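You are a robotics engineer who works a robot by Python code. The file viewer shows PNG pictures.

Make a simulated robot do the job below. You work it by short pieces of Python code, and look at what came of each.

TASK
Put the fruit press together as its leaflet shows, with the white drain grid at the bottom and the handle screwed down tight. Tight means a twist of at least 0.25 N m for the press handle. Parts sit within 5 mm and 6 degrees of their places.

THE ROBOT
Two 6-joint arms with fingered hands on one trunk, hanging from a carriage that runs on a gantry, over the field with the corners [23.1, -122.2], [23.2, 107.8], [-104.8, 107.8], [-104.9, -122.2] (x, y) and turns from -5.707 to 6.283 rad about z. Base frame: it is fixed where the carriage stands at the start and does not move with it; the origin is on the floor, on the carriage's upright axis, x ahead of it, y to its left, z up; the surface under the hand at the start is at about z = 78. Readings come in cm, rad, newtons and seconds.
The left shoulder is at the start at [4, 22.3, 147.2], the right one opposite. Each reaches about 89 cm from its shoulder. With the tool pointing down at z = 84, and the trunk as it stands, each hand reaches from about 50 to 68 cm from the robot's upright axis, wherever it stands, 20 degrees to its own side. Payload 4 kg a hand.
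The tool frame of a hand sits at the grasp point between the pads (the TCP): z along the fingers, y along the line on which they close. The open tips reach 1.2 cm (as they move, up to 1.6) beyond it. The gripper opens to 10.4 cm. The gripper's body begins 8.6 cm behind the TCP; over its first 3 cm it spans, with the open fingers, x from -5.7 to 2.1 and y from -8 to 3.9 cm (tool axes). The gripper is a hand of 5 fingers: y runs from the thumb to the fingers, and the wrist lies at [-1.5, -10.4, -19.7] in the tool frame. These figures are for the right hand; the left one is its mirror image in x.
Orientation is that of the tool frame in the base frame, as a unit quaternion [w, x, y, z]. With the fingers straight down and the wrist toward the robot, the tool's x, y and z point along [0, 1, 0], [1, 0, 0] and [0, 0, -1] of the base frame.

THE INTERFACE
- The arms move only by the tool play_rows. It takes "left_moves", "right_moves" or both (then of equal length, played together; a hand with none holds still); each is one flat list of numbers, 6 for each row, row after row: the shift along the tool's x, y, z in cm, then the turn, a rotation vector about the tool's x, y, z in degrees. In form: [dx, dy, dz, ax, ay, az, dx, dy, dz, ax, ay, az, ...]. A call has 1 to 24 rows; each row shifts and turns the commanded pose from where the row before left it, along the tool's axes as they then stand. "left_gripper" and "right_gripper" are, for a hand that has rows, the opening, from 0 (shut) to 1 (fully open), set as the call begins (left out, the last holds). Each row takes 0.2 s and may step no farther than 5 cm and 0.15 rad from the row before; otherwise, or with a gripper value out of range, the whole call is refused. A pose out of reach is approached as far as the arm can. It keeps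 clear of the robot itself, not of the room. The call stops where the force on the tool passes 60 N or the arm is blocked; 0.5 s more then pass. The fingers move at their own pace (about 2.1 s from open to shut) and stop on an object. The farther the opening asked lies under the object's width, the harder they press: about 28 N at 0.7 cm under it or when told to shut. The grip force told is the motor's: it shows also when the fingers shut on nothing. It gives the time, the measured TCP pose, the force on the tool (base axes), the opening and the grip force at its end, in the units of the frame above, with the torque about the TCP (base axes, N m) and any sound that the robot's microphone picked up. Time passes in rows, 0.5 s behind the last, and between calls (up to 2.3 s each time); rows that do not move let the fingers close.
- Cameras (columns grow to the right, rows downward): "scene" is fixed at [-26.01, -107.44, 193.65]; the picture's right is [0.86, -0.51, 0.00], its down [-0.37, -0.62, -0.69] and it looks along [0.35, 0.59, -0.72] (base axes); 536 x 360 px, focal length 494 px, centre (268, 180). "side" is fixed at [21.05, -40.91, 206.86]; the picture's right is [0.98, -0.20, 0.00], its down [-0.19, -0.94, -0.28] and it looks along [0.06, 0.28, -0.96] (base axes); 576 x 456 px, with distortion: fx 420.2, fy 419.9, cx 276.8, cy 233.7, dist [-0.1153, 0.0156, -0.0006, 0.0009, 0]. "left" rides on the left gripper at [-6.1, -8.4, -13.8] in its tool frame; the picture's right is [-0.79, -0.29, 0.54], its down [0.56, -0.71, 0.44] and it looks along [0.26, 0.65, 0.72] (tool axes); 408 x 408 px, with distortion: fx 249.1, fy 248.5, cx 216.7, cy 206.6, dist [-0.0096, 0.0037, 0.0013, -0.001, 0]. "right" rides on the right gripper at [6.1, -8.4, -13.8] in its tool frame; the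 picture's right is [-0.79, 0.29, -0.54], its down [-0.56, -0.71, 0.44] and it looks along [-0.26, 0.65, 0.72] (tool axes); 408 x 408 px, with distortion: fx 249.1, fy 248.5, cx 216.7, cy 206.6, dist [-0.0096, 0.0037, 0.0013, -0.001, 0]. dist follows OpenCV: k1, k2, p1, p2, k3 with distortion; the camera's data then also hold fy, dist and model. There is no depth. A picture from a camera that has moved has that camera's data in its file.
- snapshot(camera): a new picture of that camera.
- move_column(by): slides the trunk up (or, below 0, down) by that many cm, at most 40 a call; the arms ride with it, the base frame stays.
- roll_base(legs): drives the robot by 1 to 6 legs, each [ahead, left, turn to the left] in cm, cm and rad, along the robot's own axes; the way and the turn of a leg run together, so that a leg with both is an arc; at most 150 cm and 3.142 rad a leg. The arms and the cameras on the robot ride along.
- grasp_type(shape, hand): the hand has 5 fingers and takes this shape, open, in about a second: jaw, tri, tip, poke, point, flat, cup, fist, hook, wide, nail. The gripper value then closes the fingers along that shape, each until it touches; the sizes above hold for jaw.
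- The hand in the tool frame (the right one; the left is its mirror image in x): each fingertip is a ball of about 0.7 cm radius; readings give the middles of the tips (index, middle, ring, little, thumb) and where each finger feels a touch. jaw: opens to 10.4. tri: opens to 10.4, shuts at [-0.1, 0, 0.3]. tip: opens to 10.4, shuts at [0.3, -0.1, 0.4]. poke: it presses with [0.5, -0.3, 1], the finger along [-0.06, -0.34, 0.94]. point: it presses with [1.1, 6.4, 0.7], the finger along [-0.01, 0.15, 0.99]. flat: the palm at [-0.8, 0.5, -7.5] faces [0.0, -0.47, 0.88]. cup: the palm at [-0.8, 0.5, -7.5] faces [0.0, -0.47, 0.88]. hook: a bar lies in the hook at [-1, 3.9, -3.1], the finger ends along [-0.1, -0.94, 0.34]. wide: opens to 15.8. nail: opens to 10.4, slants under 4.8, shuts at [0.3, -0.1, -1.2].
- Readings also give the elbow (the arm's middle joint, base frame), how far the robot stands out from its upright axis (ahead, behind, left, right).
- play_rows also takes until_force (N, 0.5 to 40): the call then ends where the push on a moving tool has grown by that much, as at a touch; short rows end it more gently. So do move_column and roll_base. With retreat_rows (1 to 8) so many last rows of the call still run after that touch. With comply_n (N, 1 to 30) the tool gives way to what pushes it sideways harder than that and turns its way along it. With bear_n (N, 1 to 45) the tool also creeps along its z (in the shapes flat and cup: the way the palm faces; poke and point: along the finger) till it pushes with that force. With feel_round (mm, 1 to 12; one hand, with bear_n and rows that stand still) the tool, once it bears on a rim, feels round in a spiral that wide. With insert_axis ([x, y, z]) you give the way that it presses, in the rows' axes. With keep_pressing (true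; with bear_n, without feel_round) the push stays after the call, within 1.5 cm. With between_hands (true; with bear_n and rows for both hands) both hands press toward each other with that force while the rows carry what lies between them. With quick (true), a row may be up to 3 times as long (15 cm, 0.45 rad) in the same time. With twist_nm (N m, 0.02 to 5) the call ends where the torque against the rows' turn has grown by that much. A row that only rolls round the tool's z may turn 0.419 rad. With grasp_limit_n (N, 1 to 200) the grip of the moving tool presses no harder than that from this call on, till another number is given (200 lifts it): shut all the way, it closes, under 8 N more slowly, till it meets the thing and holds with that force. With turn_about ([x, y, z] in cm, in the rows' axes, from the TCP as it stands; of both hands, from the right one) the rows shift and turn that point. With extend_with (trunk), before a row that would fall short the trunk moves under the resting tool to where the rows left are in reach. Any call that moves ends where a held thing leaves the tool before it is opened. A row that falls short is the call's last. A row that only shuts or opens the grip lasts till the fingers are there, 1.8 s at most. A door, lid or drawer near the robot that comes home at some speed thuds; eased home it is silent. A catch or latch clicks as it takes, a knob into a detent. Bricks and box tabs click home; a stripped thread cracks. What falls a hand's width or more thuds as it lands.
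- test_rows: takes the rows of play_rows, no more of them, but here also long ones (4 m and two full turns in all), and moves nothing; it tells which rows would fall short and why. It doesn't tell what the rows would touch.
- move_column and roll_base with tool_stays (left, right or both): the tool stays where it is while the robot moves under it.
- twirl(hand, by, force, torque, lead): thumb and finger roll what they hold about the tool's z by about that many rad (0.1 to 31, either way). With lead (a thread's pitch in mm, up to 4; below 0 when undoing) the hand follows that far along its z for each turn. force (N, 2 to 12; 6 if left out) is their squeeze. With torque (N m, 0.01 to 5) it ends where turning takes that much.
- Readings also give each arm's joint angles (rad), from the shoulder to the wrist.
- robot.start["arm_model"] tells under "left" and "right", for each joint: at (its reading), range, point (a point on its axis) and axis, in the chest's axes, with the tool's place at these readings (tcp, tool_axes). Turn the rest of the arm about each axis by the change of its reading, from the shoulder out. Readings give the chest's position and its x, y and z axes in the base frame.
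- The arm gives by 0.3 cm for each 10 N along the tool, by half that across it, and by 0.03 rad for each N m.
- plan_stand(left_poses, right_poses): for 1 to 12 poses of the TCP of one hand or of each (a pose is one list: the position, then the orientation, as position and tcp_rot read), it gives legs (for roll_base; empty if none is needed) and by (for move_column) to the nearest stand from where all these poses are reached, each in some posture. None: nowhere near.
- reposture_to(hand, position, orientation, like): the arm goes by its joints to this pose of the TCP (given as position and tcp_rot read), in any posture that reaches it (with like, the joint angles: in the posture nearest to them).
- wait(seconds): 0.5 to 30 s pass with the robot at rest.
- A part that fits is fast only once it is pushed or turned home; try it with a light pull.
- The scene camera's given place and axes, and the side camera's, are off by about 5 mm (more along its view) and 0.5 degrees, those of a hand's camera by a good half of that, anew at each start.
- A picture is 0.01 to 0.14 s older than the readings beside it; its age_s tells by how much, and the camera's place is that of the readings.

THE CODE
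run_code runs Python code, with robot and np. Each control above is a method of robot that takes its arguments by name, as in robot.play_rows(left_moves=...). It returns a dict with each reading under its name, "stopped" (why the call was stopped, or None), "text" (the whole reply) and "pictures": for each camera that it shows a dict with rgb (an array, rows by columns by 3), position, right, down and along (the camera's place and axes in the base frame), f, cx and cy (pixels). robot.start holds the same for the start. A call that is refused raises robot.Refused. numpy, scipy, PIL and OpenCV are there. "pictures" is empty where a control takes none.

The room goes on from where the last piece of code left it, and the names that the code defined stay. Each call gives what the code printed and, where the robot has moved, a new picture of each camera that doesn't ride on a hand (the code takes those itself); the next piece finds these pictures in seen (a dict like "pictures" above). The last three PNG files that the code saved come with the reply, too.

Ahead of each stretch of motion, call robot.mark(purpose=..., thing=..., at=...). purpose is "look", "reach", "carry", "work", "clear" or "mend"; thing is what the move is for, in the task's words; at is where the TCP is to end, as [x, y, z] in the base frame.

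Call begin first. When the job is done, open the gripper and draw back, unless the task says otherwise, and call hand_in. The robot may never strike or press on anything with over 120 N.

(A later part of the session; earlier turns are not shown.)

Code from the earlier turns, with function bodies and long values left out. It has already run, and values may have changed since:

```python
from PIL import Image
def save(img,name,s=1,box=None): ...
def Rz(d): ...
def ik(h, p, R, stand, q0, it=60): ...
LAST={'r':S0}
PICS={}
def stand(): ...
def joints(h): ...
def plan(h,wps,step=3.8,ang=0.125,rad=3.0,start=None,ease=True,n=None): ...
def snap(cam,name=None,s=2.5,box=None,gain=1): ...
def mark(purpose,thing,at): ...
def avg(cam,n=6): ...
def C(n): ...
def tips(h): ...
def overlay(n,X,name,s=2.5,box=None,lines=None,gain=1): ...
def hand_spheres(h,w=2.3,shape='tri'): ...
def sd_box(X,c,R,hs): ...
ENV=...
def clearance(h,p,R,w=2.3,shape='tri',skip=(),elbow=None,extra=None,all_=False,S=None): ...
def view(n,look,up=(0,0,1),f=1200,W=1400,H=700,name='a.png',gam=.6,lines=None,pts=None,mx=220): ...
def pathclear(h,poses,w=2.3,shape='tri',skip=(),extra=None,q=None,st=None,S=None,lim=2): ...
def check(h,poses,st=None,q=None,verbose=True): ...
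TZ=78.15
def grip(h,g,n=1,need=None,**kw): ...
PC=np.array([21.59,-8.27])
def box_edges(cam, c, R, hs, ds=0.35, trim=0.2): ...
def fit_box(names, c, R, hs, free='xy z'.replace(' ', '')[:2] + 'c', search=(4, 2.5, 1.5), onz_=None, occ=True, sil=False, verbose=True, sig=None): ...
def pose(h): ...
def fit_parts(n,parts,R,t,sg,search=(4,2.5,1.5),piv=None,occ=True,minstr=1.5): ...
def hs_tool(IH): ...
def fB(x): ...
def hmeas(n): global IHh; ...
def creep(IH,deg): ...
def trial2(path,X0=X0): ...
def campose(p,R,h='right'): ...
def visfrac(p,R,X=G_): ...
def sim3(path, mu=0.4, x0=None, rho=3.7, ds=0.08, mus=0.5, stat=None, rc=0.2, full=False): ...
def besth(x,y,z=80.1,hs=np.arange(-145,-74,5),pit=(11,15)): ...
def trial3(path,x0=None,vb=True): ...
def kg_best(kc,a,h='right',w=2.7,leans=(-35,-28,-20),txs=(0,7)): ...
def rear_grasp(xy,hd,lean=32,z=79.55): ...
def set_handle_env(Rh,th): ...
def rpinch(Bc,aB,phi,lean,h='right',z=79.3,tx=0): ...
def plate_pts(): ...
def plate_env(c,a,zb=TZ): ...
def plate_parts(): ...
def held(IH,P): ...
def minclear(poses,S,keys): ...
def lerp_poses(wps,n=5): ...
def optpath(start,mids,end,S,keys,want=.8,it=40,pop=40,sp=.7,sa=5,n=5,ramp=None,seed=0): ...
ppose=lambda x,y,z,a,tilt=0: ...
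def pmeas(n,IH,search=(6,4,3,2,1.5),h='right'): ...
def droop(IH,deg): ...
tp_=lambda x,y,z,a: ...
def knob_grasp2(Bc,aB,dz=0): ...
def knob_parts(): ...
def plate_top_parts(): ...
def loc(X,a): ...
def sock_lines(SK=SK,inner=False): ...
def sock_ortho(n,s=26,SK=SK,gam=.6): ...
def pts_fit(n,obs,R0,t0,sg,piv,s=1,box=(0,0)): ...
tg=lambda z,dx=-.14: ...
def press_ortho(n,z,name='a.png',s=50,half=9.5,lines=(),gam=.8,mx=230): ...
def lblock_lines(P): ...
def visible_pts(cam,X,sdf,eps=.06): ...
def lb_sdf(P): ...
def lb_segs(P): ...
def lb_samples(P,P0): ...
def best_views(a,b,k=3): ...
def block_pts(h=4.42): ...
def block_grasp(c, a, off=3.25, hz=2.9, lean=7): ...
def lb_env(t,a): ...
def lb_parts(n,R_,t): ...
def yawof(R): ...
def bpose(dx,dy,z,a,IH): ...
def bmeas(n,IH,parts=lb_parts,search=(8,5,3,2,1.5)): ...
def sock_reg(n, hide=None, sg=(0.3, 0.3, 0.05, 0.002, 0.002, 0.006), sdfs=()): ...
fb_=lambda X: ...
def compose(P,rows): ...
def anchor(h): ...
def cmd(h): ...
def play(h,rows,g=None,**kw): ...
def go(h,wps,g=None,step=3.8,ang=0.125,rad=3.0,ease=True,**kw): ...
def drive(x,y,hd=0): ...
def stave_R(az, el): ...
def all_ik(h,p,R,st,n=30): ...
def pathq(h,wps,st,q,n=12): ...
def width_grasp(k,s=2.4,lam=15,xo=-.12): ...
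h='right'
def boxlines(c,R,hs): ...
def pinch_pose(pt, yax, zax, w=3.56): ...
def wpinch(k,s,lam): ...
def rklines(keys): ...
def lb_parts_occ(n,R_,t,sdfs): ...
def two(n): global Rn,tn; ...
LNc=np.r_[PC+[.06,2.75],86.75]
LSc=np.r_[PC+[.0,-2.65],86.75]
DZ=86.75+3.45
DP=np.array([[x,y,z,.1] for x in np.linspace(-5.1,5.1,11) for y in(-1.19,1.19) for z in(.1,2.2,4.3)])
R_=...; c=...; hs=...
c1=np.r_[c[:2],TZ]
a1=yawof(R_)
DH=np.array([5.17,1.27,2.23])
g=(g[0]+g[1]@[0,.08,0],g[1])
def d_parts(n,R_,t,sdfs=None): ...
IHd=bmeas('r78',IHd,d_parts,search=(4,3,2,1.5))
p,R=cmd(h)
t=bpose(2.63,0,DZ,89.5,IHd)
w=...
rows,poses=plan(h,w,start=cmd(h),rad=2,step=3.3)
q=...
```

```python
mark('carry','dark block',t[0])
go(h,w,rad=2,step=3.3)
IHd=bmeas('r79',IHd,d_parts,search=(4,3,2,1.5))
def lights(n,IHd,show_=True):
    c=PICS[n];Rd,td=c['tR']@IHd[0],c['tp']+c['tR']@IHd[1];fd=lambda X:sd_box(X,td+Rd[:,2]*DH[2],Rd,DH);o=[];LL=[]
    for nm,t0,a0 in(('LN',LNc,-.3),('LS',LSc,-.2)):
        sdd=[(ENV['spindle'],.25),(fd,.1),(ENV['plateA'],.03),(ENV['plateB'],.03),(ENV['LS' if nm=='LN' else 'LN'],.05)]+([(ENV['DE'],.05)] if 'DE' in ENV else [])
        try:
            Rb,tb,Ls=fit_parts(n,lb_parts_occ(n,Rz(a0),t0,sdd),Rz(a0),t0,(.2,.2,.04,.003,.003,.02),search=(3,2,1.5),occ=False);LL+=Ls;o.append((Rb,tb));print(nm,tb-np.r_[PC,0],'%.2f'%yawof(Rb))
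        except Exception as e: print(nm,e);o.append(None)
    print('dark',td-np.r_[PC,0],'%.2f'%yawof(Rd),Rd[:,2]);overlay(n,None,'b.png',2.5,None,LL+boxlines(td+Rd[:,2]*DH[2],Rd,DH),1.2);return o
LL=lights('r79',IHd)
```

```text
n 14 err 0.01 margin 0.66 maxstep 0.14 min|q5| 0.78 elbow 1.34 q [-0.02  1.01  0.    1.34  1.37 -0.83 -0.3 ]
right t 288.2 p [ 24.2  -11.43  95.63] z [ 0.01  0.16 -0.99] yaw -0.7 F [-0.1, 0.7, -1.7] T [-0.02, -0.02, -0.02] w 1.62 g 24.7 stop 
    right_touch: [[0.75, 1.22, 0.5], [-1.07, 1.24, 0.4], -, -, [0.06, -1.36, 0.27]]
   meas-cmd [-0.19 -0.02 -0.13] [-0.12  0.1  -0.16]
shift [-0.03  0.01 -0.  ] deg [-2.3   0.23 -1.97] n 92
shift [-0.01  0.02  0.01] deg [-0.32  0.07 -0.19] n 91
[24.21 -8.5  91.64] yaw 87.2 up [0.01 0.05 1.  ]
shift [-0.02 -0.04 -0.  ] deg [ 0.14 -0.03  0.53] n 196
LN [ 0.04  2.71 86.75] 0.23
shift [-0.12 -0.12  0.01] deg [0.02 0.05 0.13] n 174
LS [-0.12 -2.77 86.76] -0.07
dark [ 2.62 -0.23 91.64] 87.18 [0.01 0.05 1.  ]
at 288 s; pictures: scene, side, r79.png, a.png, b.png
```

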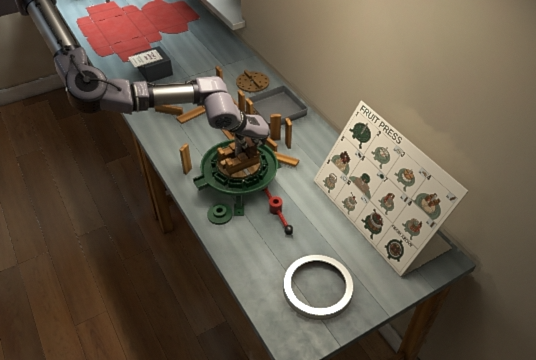

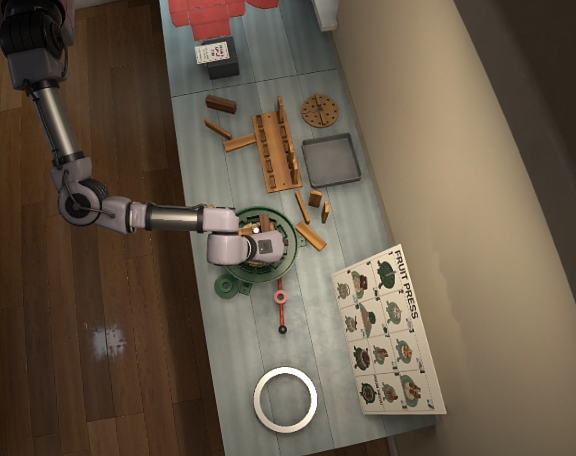

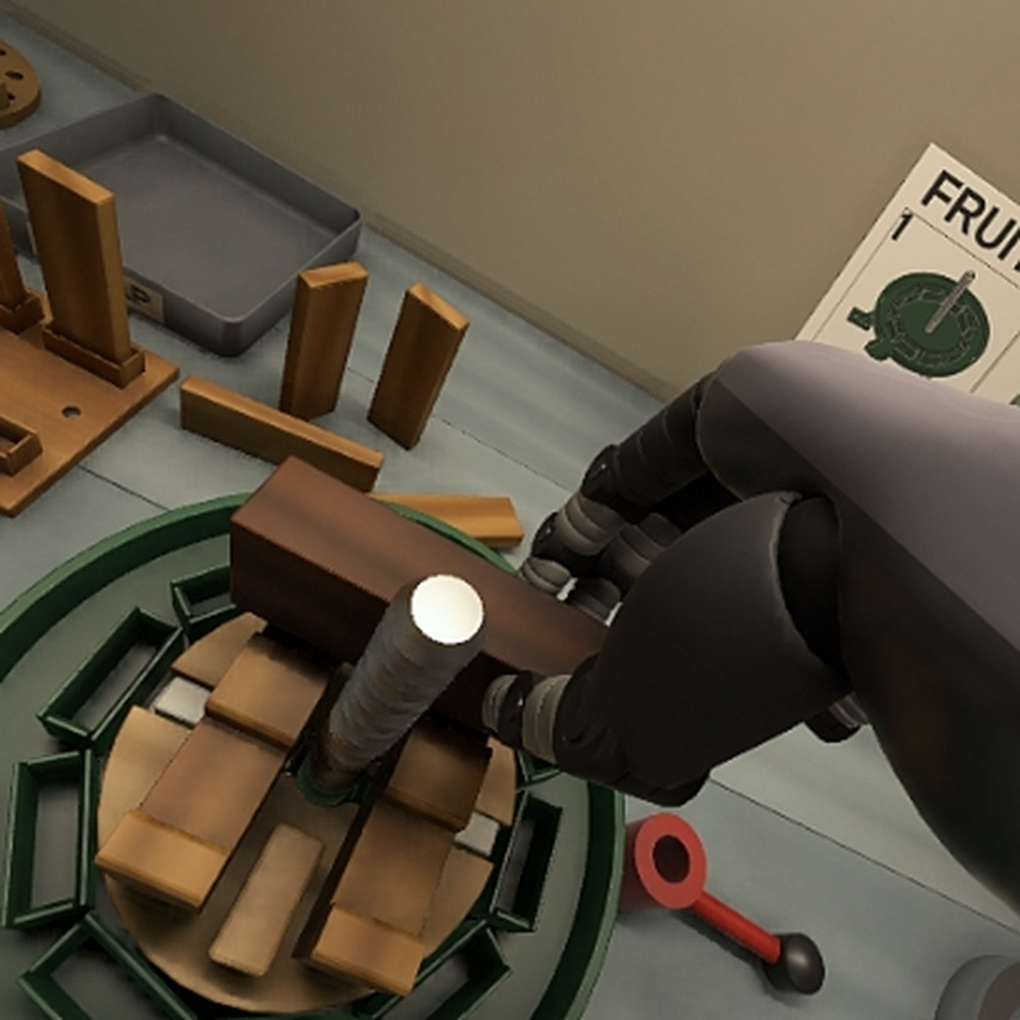

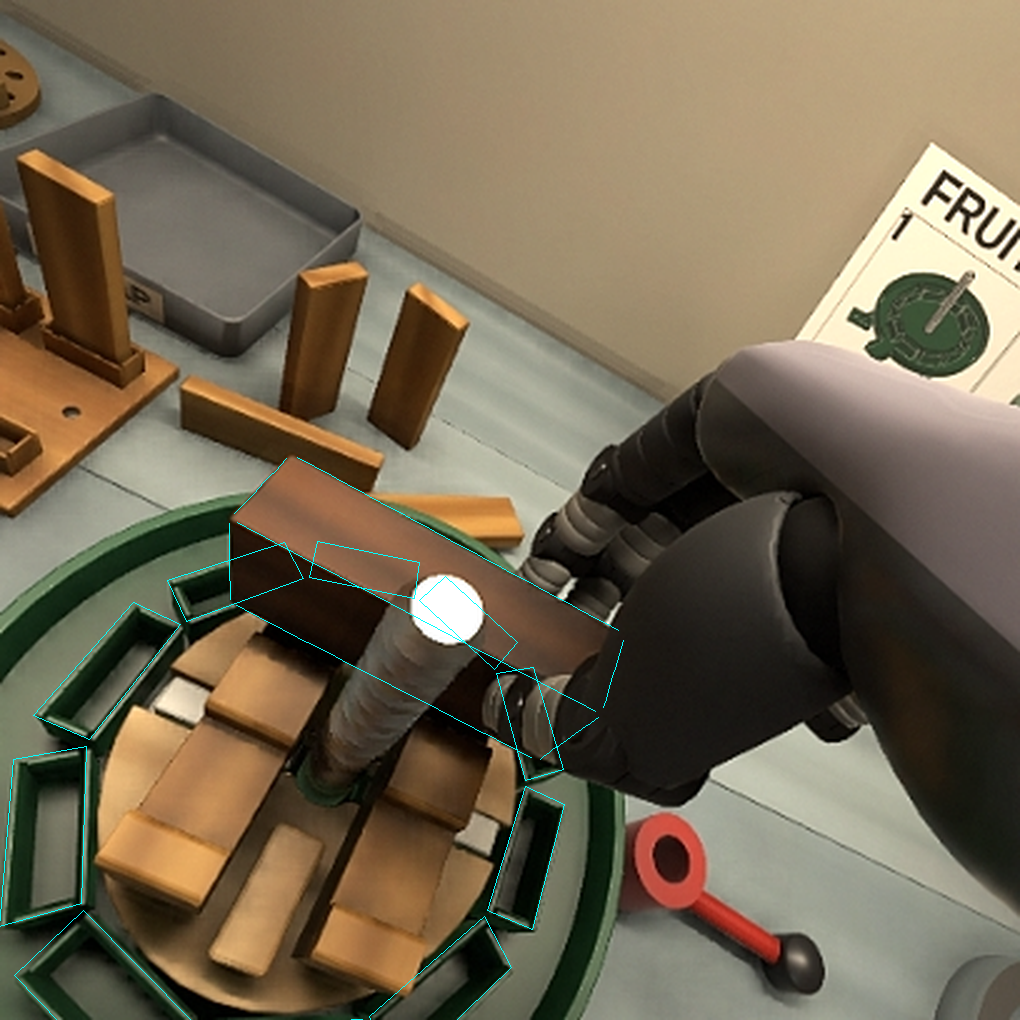

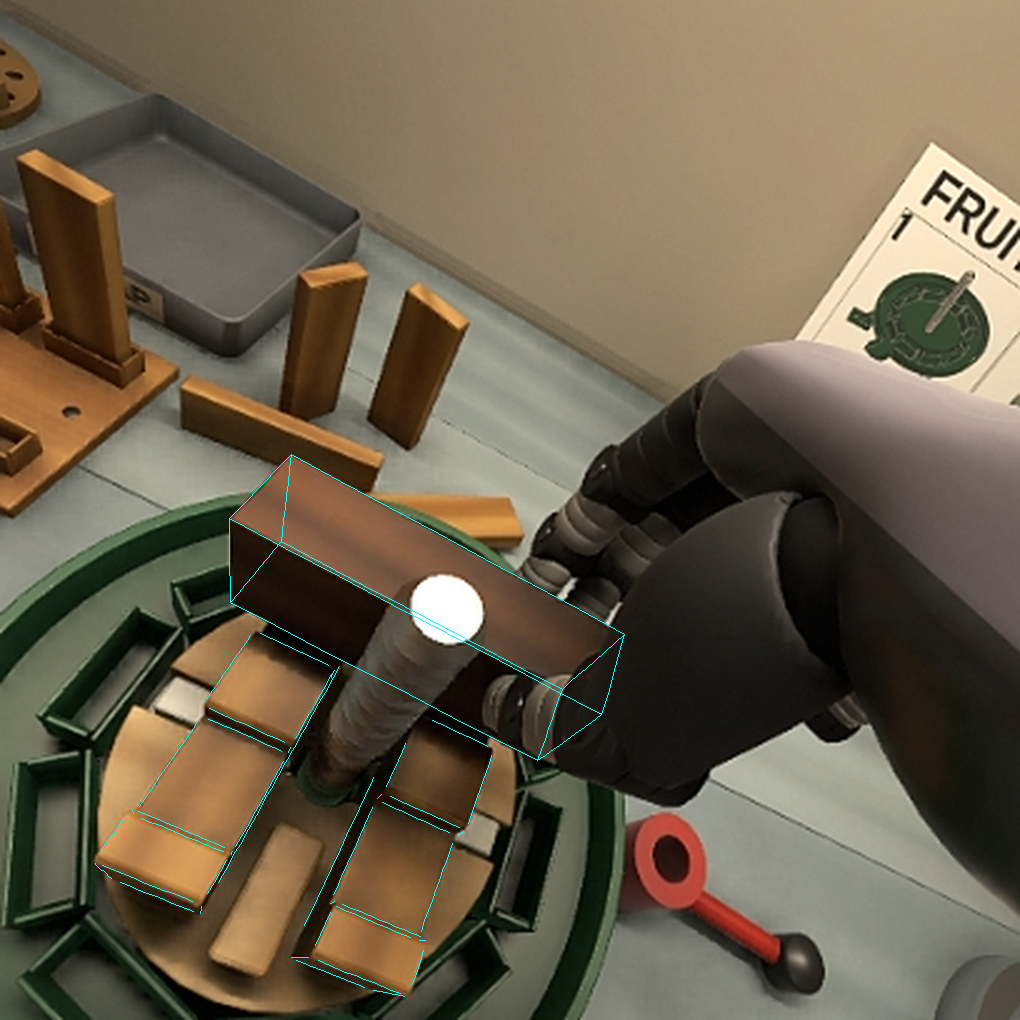

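```python
PICS['SD8']=avg('side',8)
p,R=pose(h);Rd,td=R@IHd[0],p+R@IHd[1]
L=boxlines(td+Rd[:,2]*DH[2],Rd,DH)
for (Rb,tb) in LL: L+=[s@Rb.T+tb for k,s in lb_parts('SD8',Rb,tb)]
v1=view('SD8',[23,-5,94],up=(0,1,0),f=7000,W=800,H=800,name=None,lines=L,gam=.7);v2=view('SD8',[23,-5,94],up=(0,1,0),f=7000,W=800,H=800,name=None,gam=.7)
Image.fromarray(np.hstack([v1['img'],v2['img']])).save('a.png')
L=boxlines(td+Rd[:,2]*DH[2],Rd,DH)
for (Rb,tb) in LL: L+=[s@Rb.T+tb for k,s in lb_parts('r79',Rb,tb)]
overlay('r79',None,'b.png',5.5,(30,170,260,405),L,1.6);save(np.clip(PICS['r79']['rgb']*1.6,0,255),'c.png',5.5,(30,170,260,405))
```

```text
at 288 s; pictures: a.png, b.png, c.png
```

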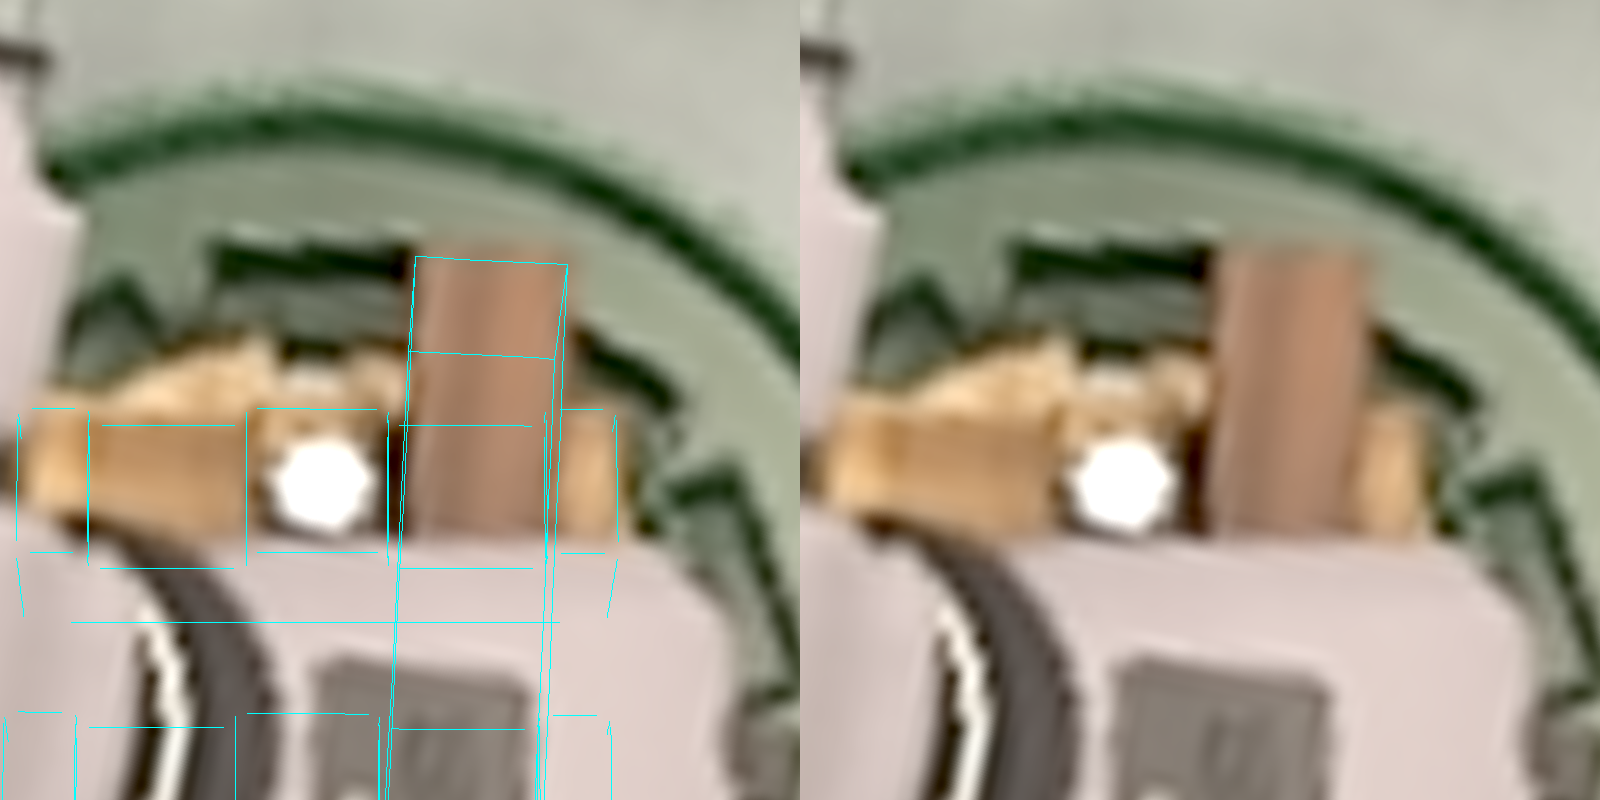

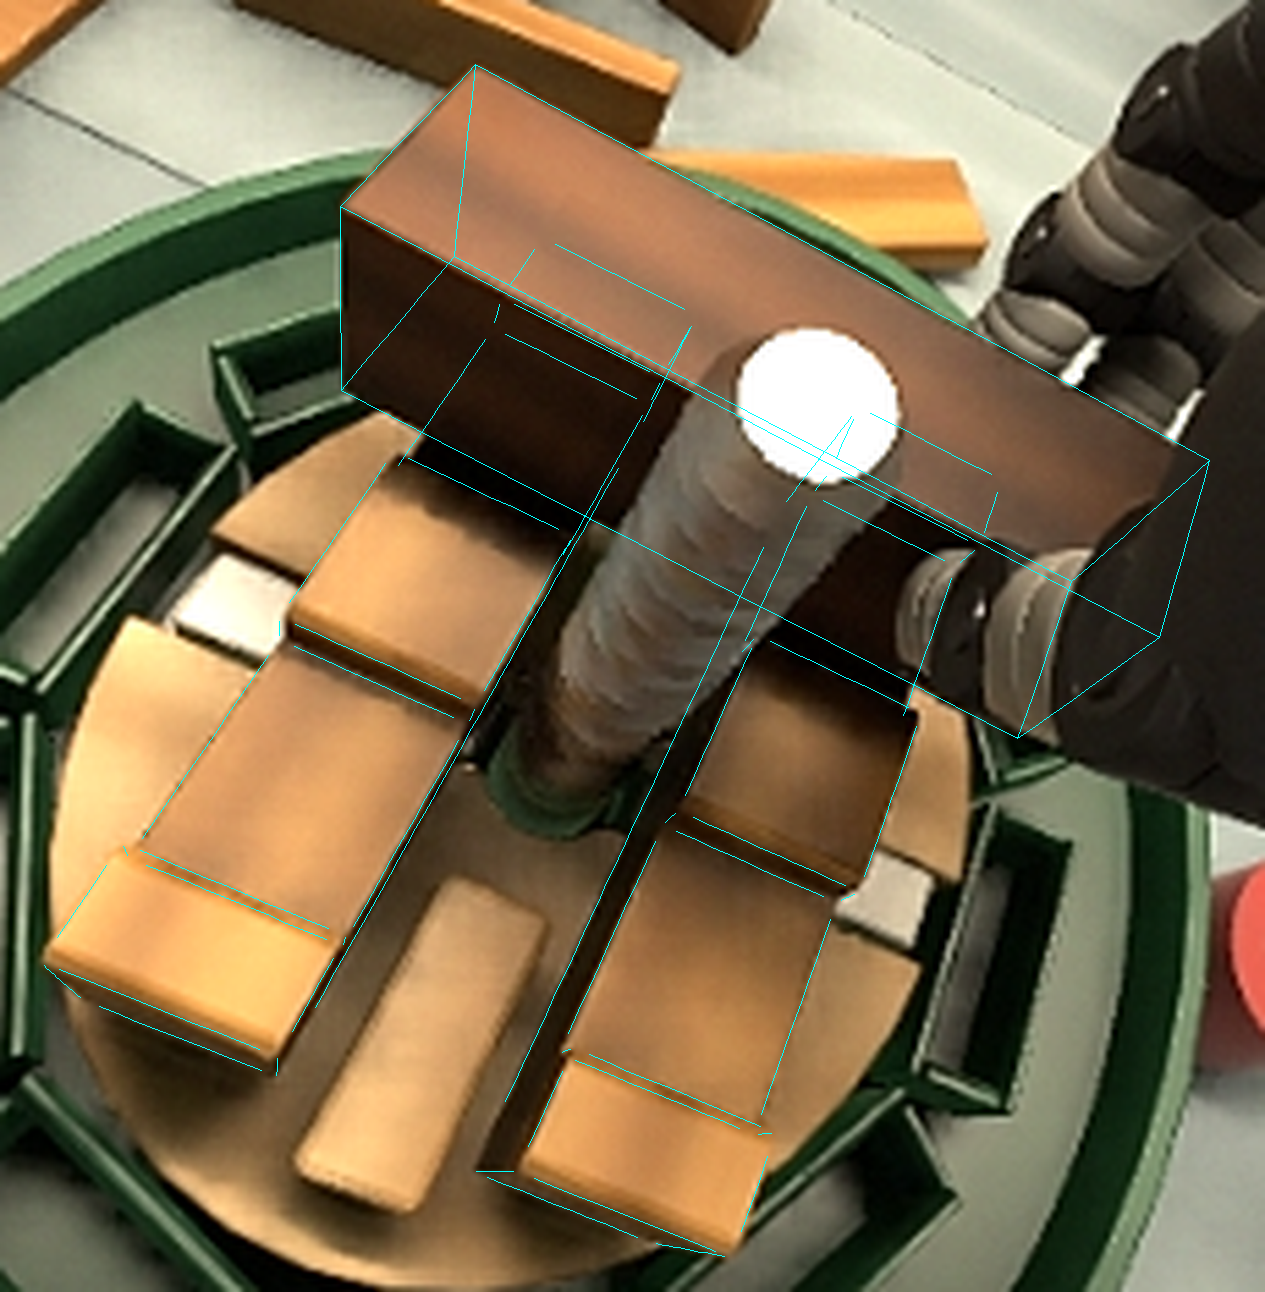

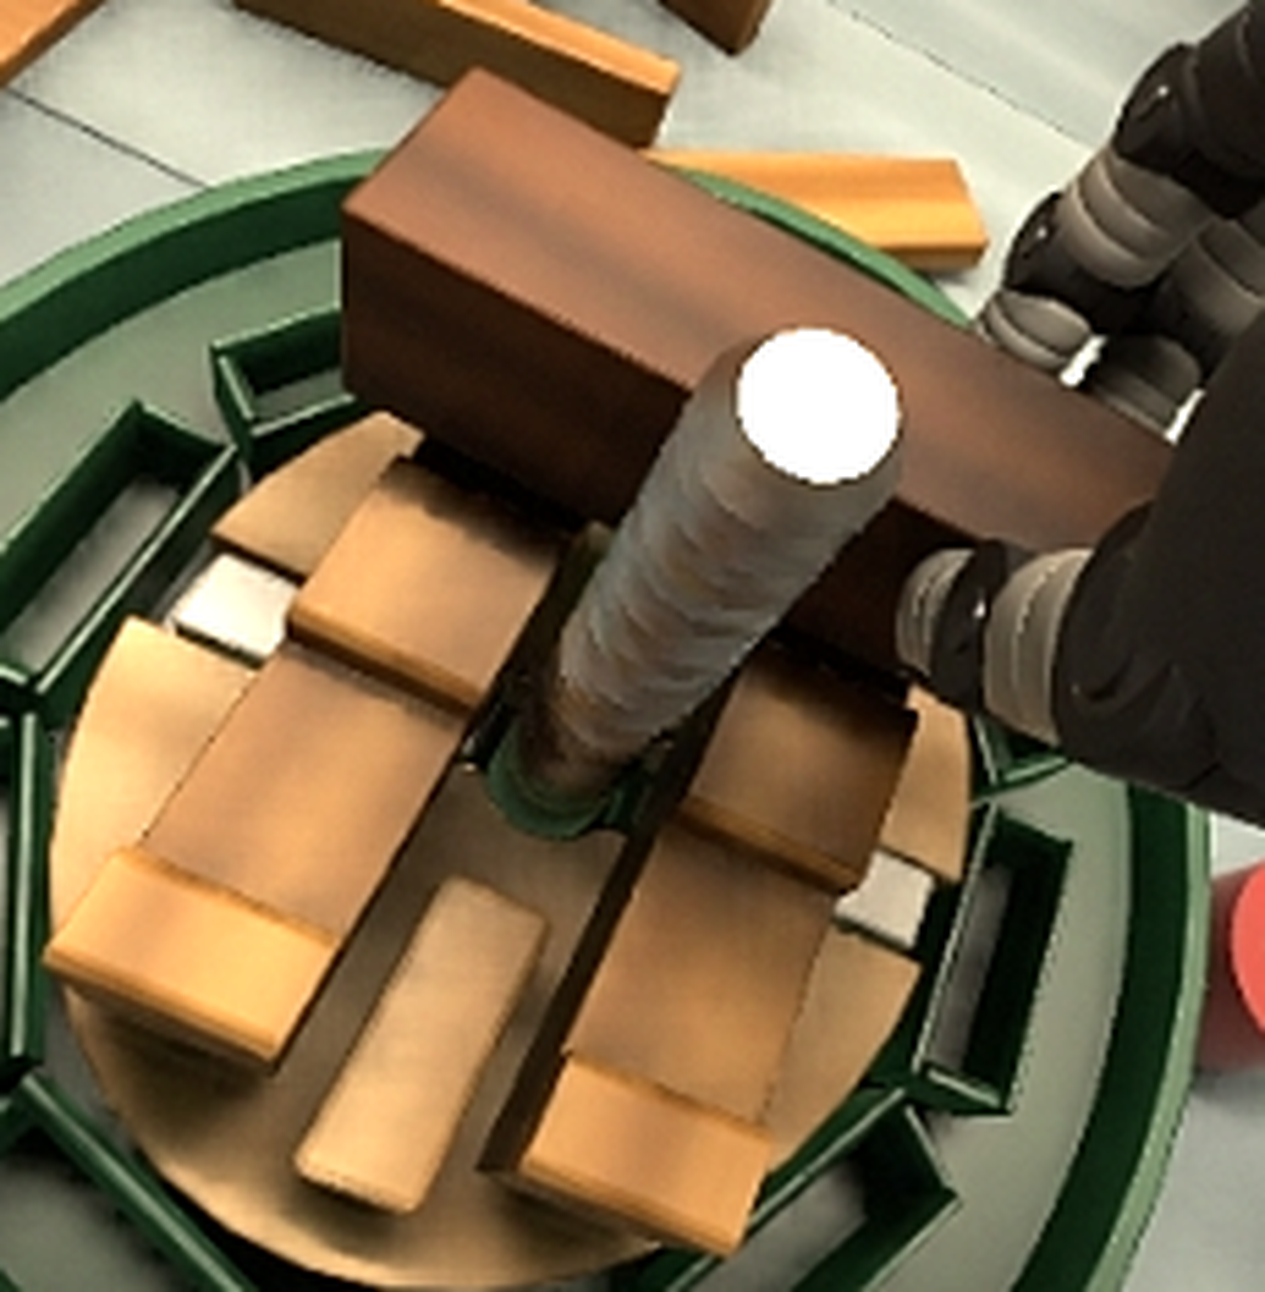

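```python
r=go(h,[bpose(2.57,-.03,91.45,88.7,IHd),bpose(2.57,-.03,DZ-.3,88.7,IHd)],step=.35,ang=.03,rad=0,ease=False,until_force=3.5)
IHd=bmeas('r80',IHd,d_parts,search=(3,2,1.5));LL=lights('r80',IHd)
```

```text
n 7 err 0.01 margin 1.13 maxstep 0.06 min|q5| 0.84 elbow 1.22 q [ 0.05  0.96  0.    1.22  1.45 -0.87 -0.45]
right t 290.2 p [ 24.35 -11.46  94.41] z [ 0.01  0.21 -0.98] yaw 1.0 F [-0.4, -1.1, 0.1] T [-0.07, 0.03, 0.01] w 1.57 g 25.2 stop stopped in row 7 (right hand): the force on the tool changed by as muc
    right_touch: [[0.74, 1.15, 0.4], [-1.05, 1.18, 0.48], -, -, [0.04, -1.32, 0.27]]
shift [ 0.   -0.03 -0.01] deg [-0.04 -0.35  1.59] n 63
shift [ 0.01 -0.01 -0.01] deg [ 0.21 -0.11  0.14] n 61
[24.25 -8.37 90.55] yaw 90.7 up [-0.01 -0.    1.  ]
shift [-0.02 -0.02  0.03] deg [-0.02  0.09  0.18] n 179
LN [ 0.04  2.73 86.78] -0.12
shift [ 0.07 -0.11  0.03] deg [0.03 0.07 0.27] n 179
LS [ 0.07 -2.76 86.78] 0.07
dark [ 2.66 -0.1  90.55] 90.66 [-0.01 -0.    1.  ]
at 290 s; pictures: scene, side, r80.png, a.png, b.png
```

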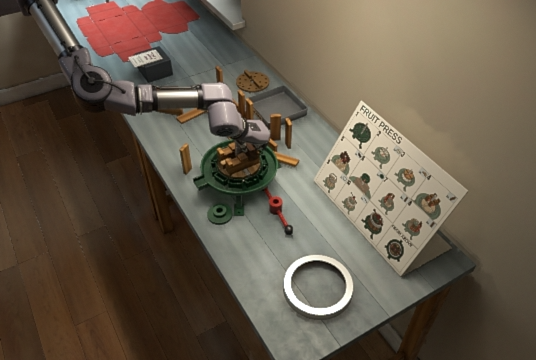

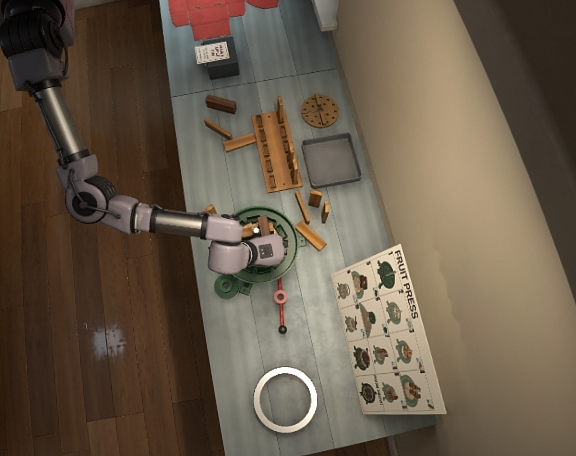

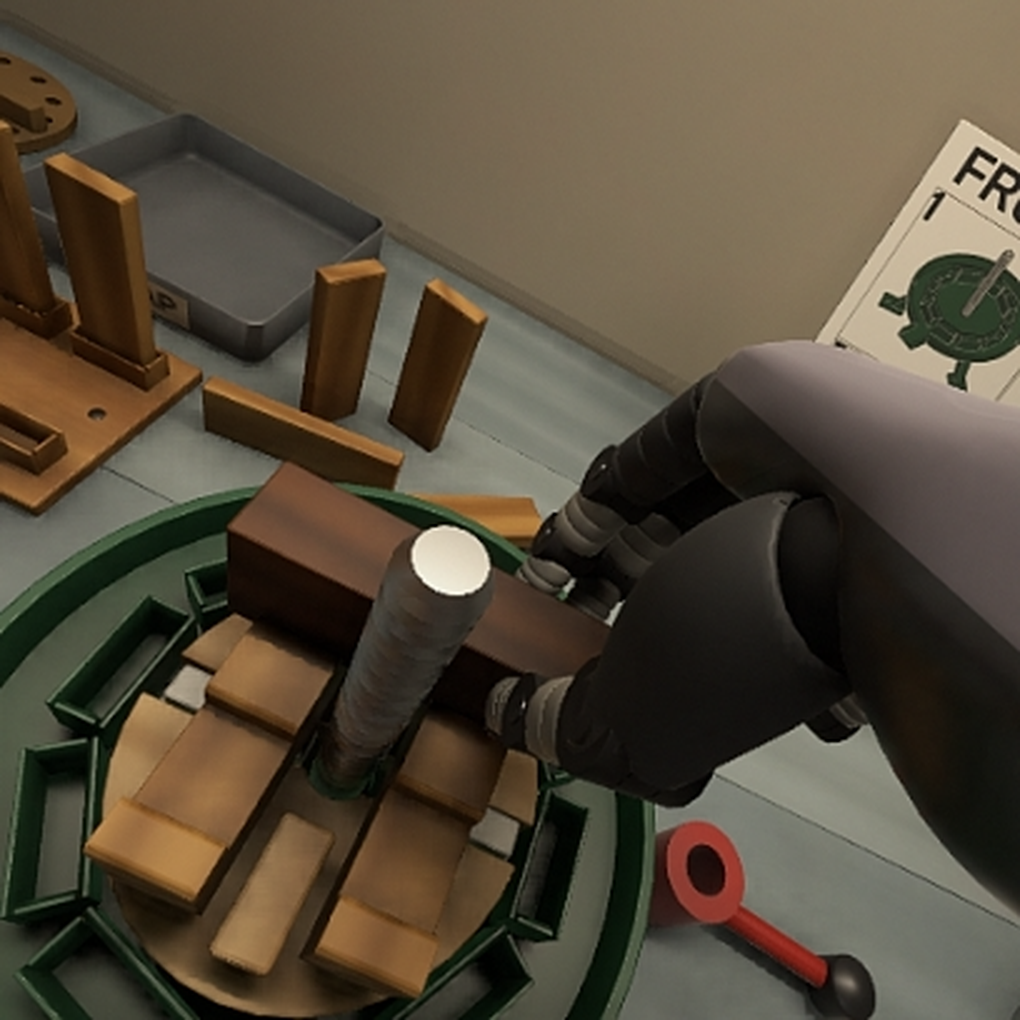

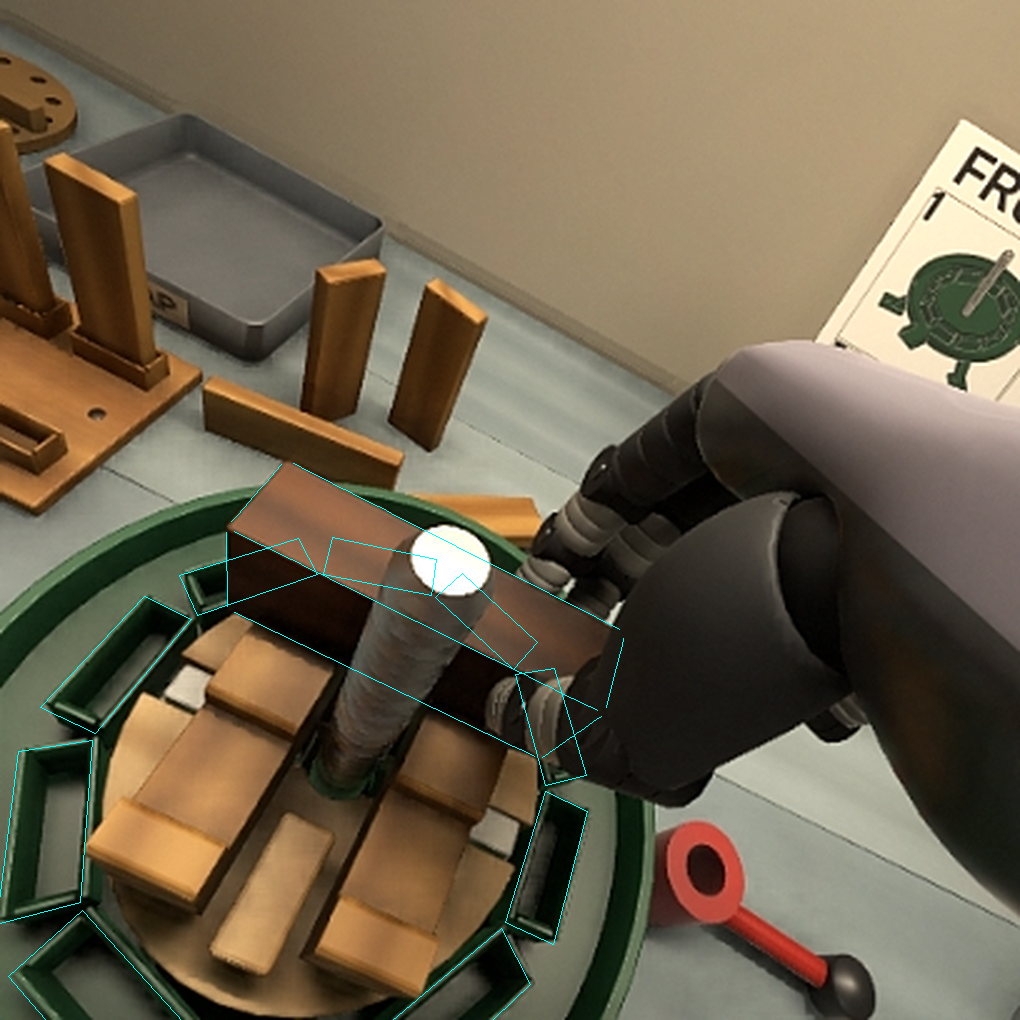

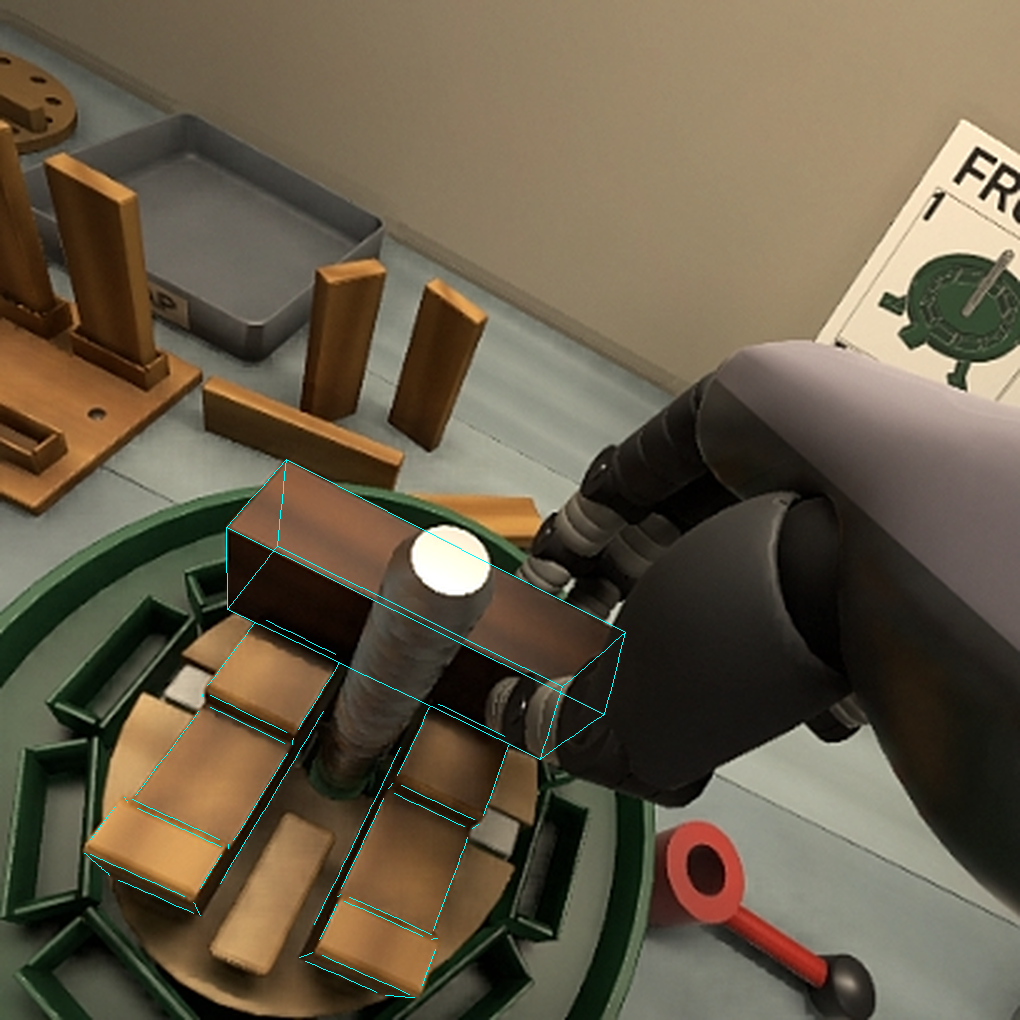

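```python
p,R=cmd(h)
r=go(h,[(p+[-.04,.08,-.55],R)],step=.15,rad=0,ease=False,until_force=7)
IHd=bmeas('r81',IHd,d_parts,search=(3,2,1.5));LL=lights('r81',IHd)
```

```text
n 4 err 0.00 margin 1.13 maxstep 0.01 min|q5| 0.88 elbow 1.22 q [ 0.05  0.96  0.    1.22  1.45 -0.88 -0.46]
right t 291.6 p [ 24.3  -11.46  94.4 ] z [ 0.02  0.21 -0.98] yaw 1.0 F [0.0, 0.4, 1.2] T [-0.05, -0.01, -0.01] w 1.57 g 24.9 stop stopped in row 4 (right hand): the force on the tool changed by as muc
    right_touch: [[0.66, 1.19, 0.45], [-1.0, 1.2, 0.4], -, -, [0.02, -1.45, 0.27]]
shift [ 0.01  0.   -0.  ] deg [ 0.05  0.16 -0.07] n 61
shift [ 0.01  0.   -0.  ] deg [ 0.01 -0.01  0.07] n 59
[24.22 -8.36 90.55] yaw 90.6 up [-0.01 -0.01  1.  ]
shift [-0.03 -0.01  0.03] deg [-0.01  0.08  0.22] n 179
LN [ 0.03  2.74 86.78] -0.08
shift [ 0.04 -0.1   0.03] deg [0.04 0.08 0.26] n 175
LS [ 0.04 -2.75 86.78] 0.06
dark [ 2.63 -0.09 90.55] 90.64 [-0.01 -0.01  1.  ]
at 292 s; pictures: scene, side, r81.png, a.png, b.png
```

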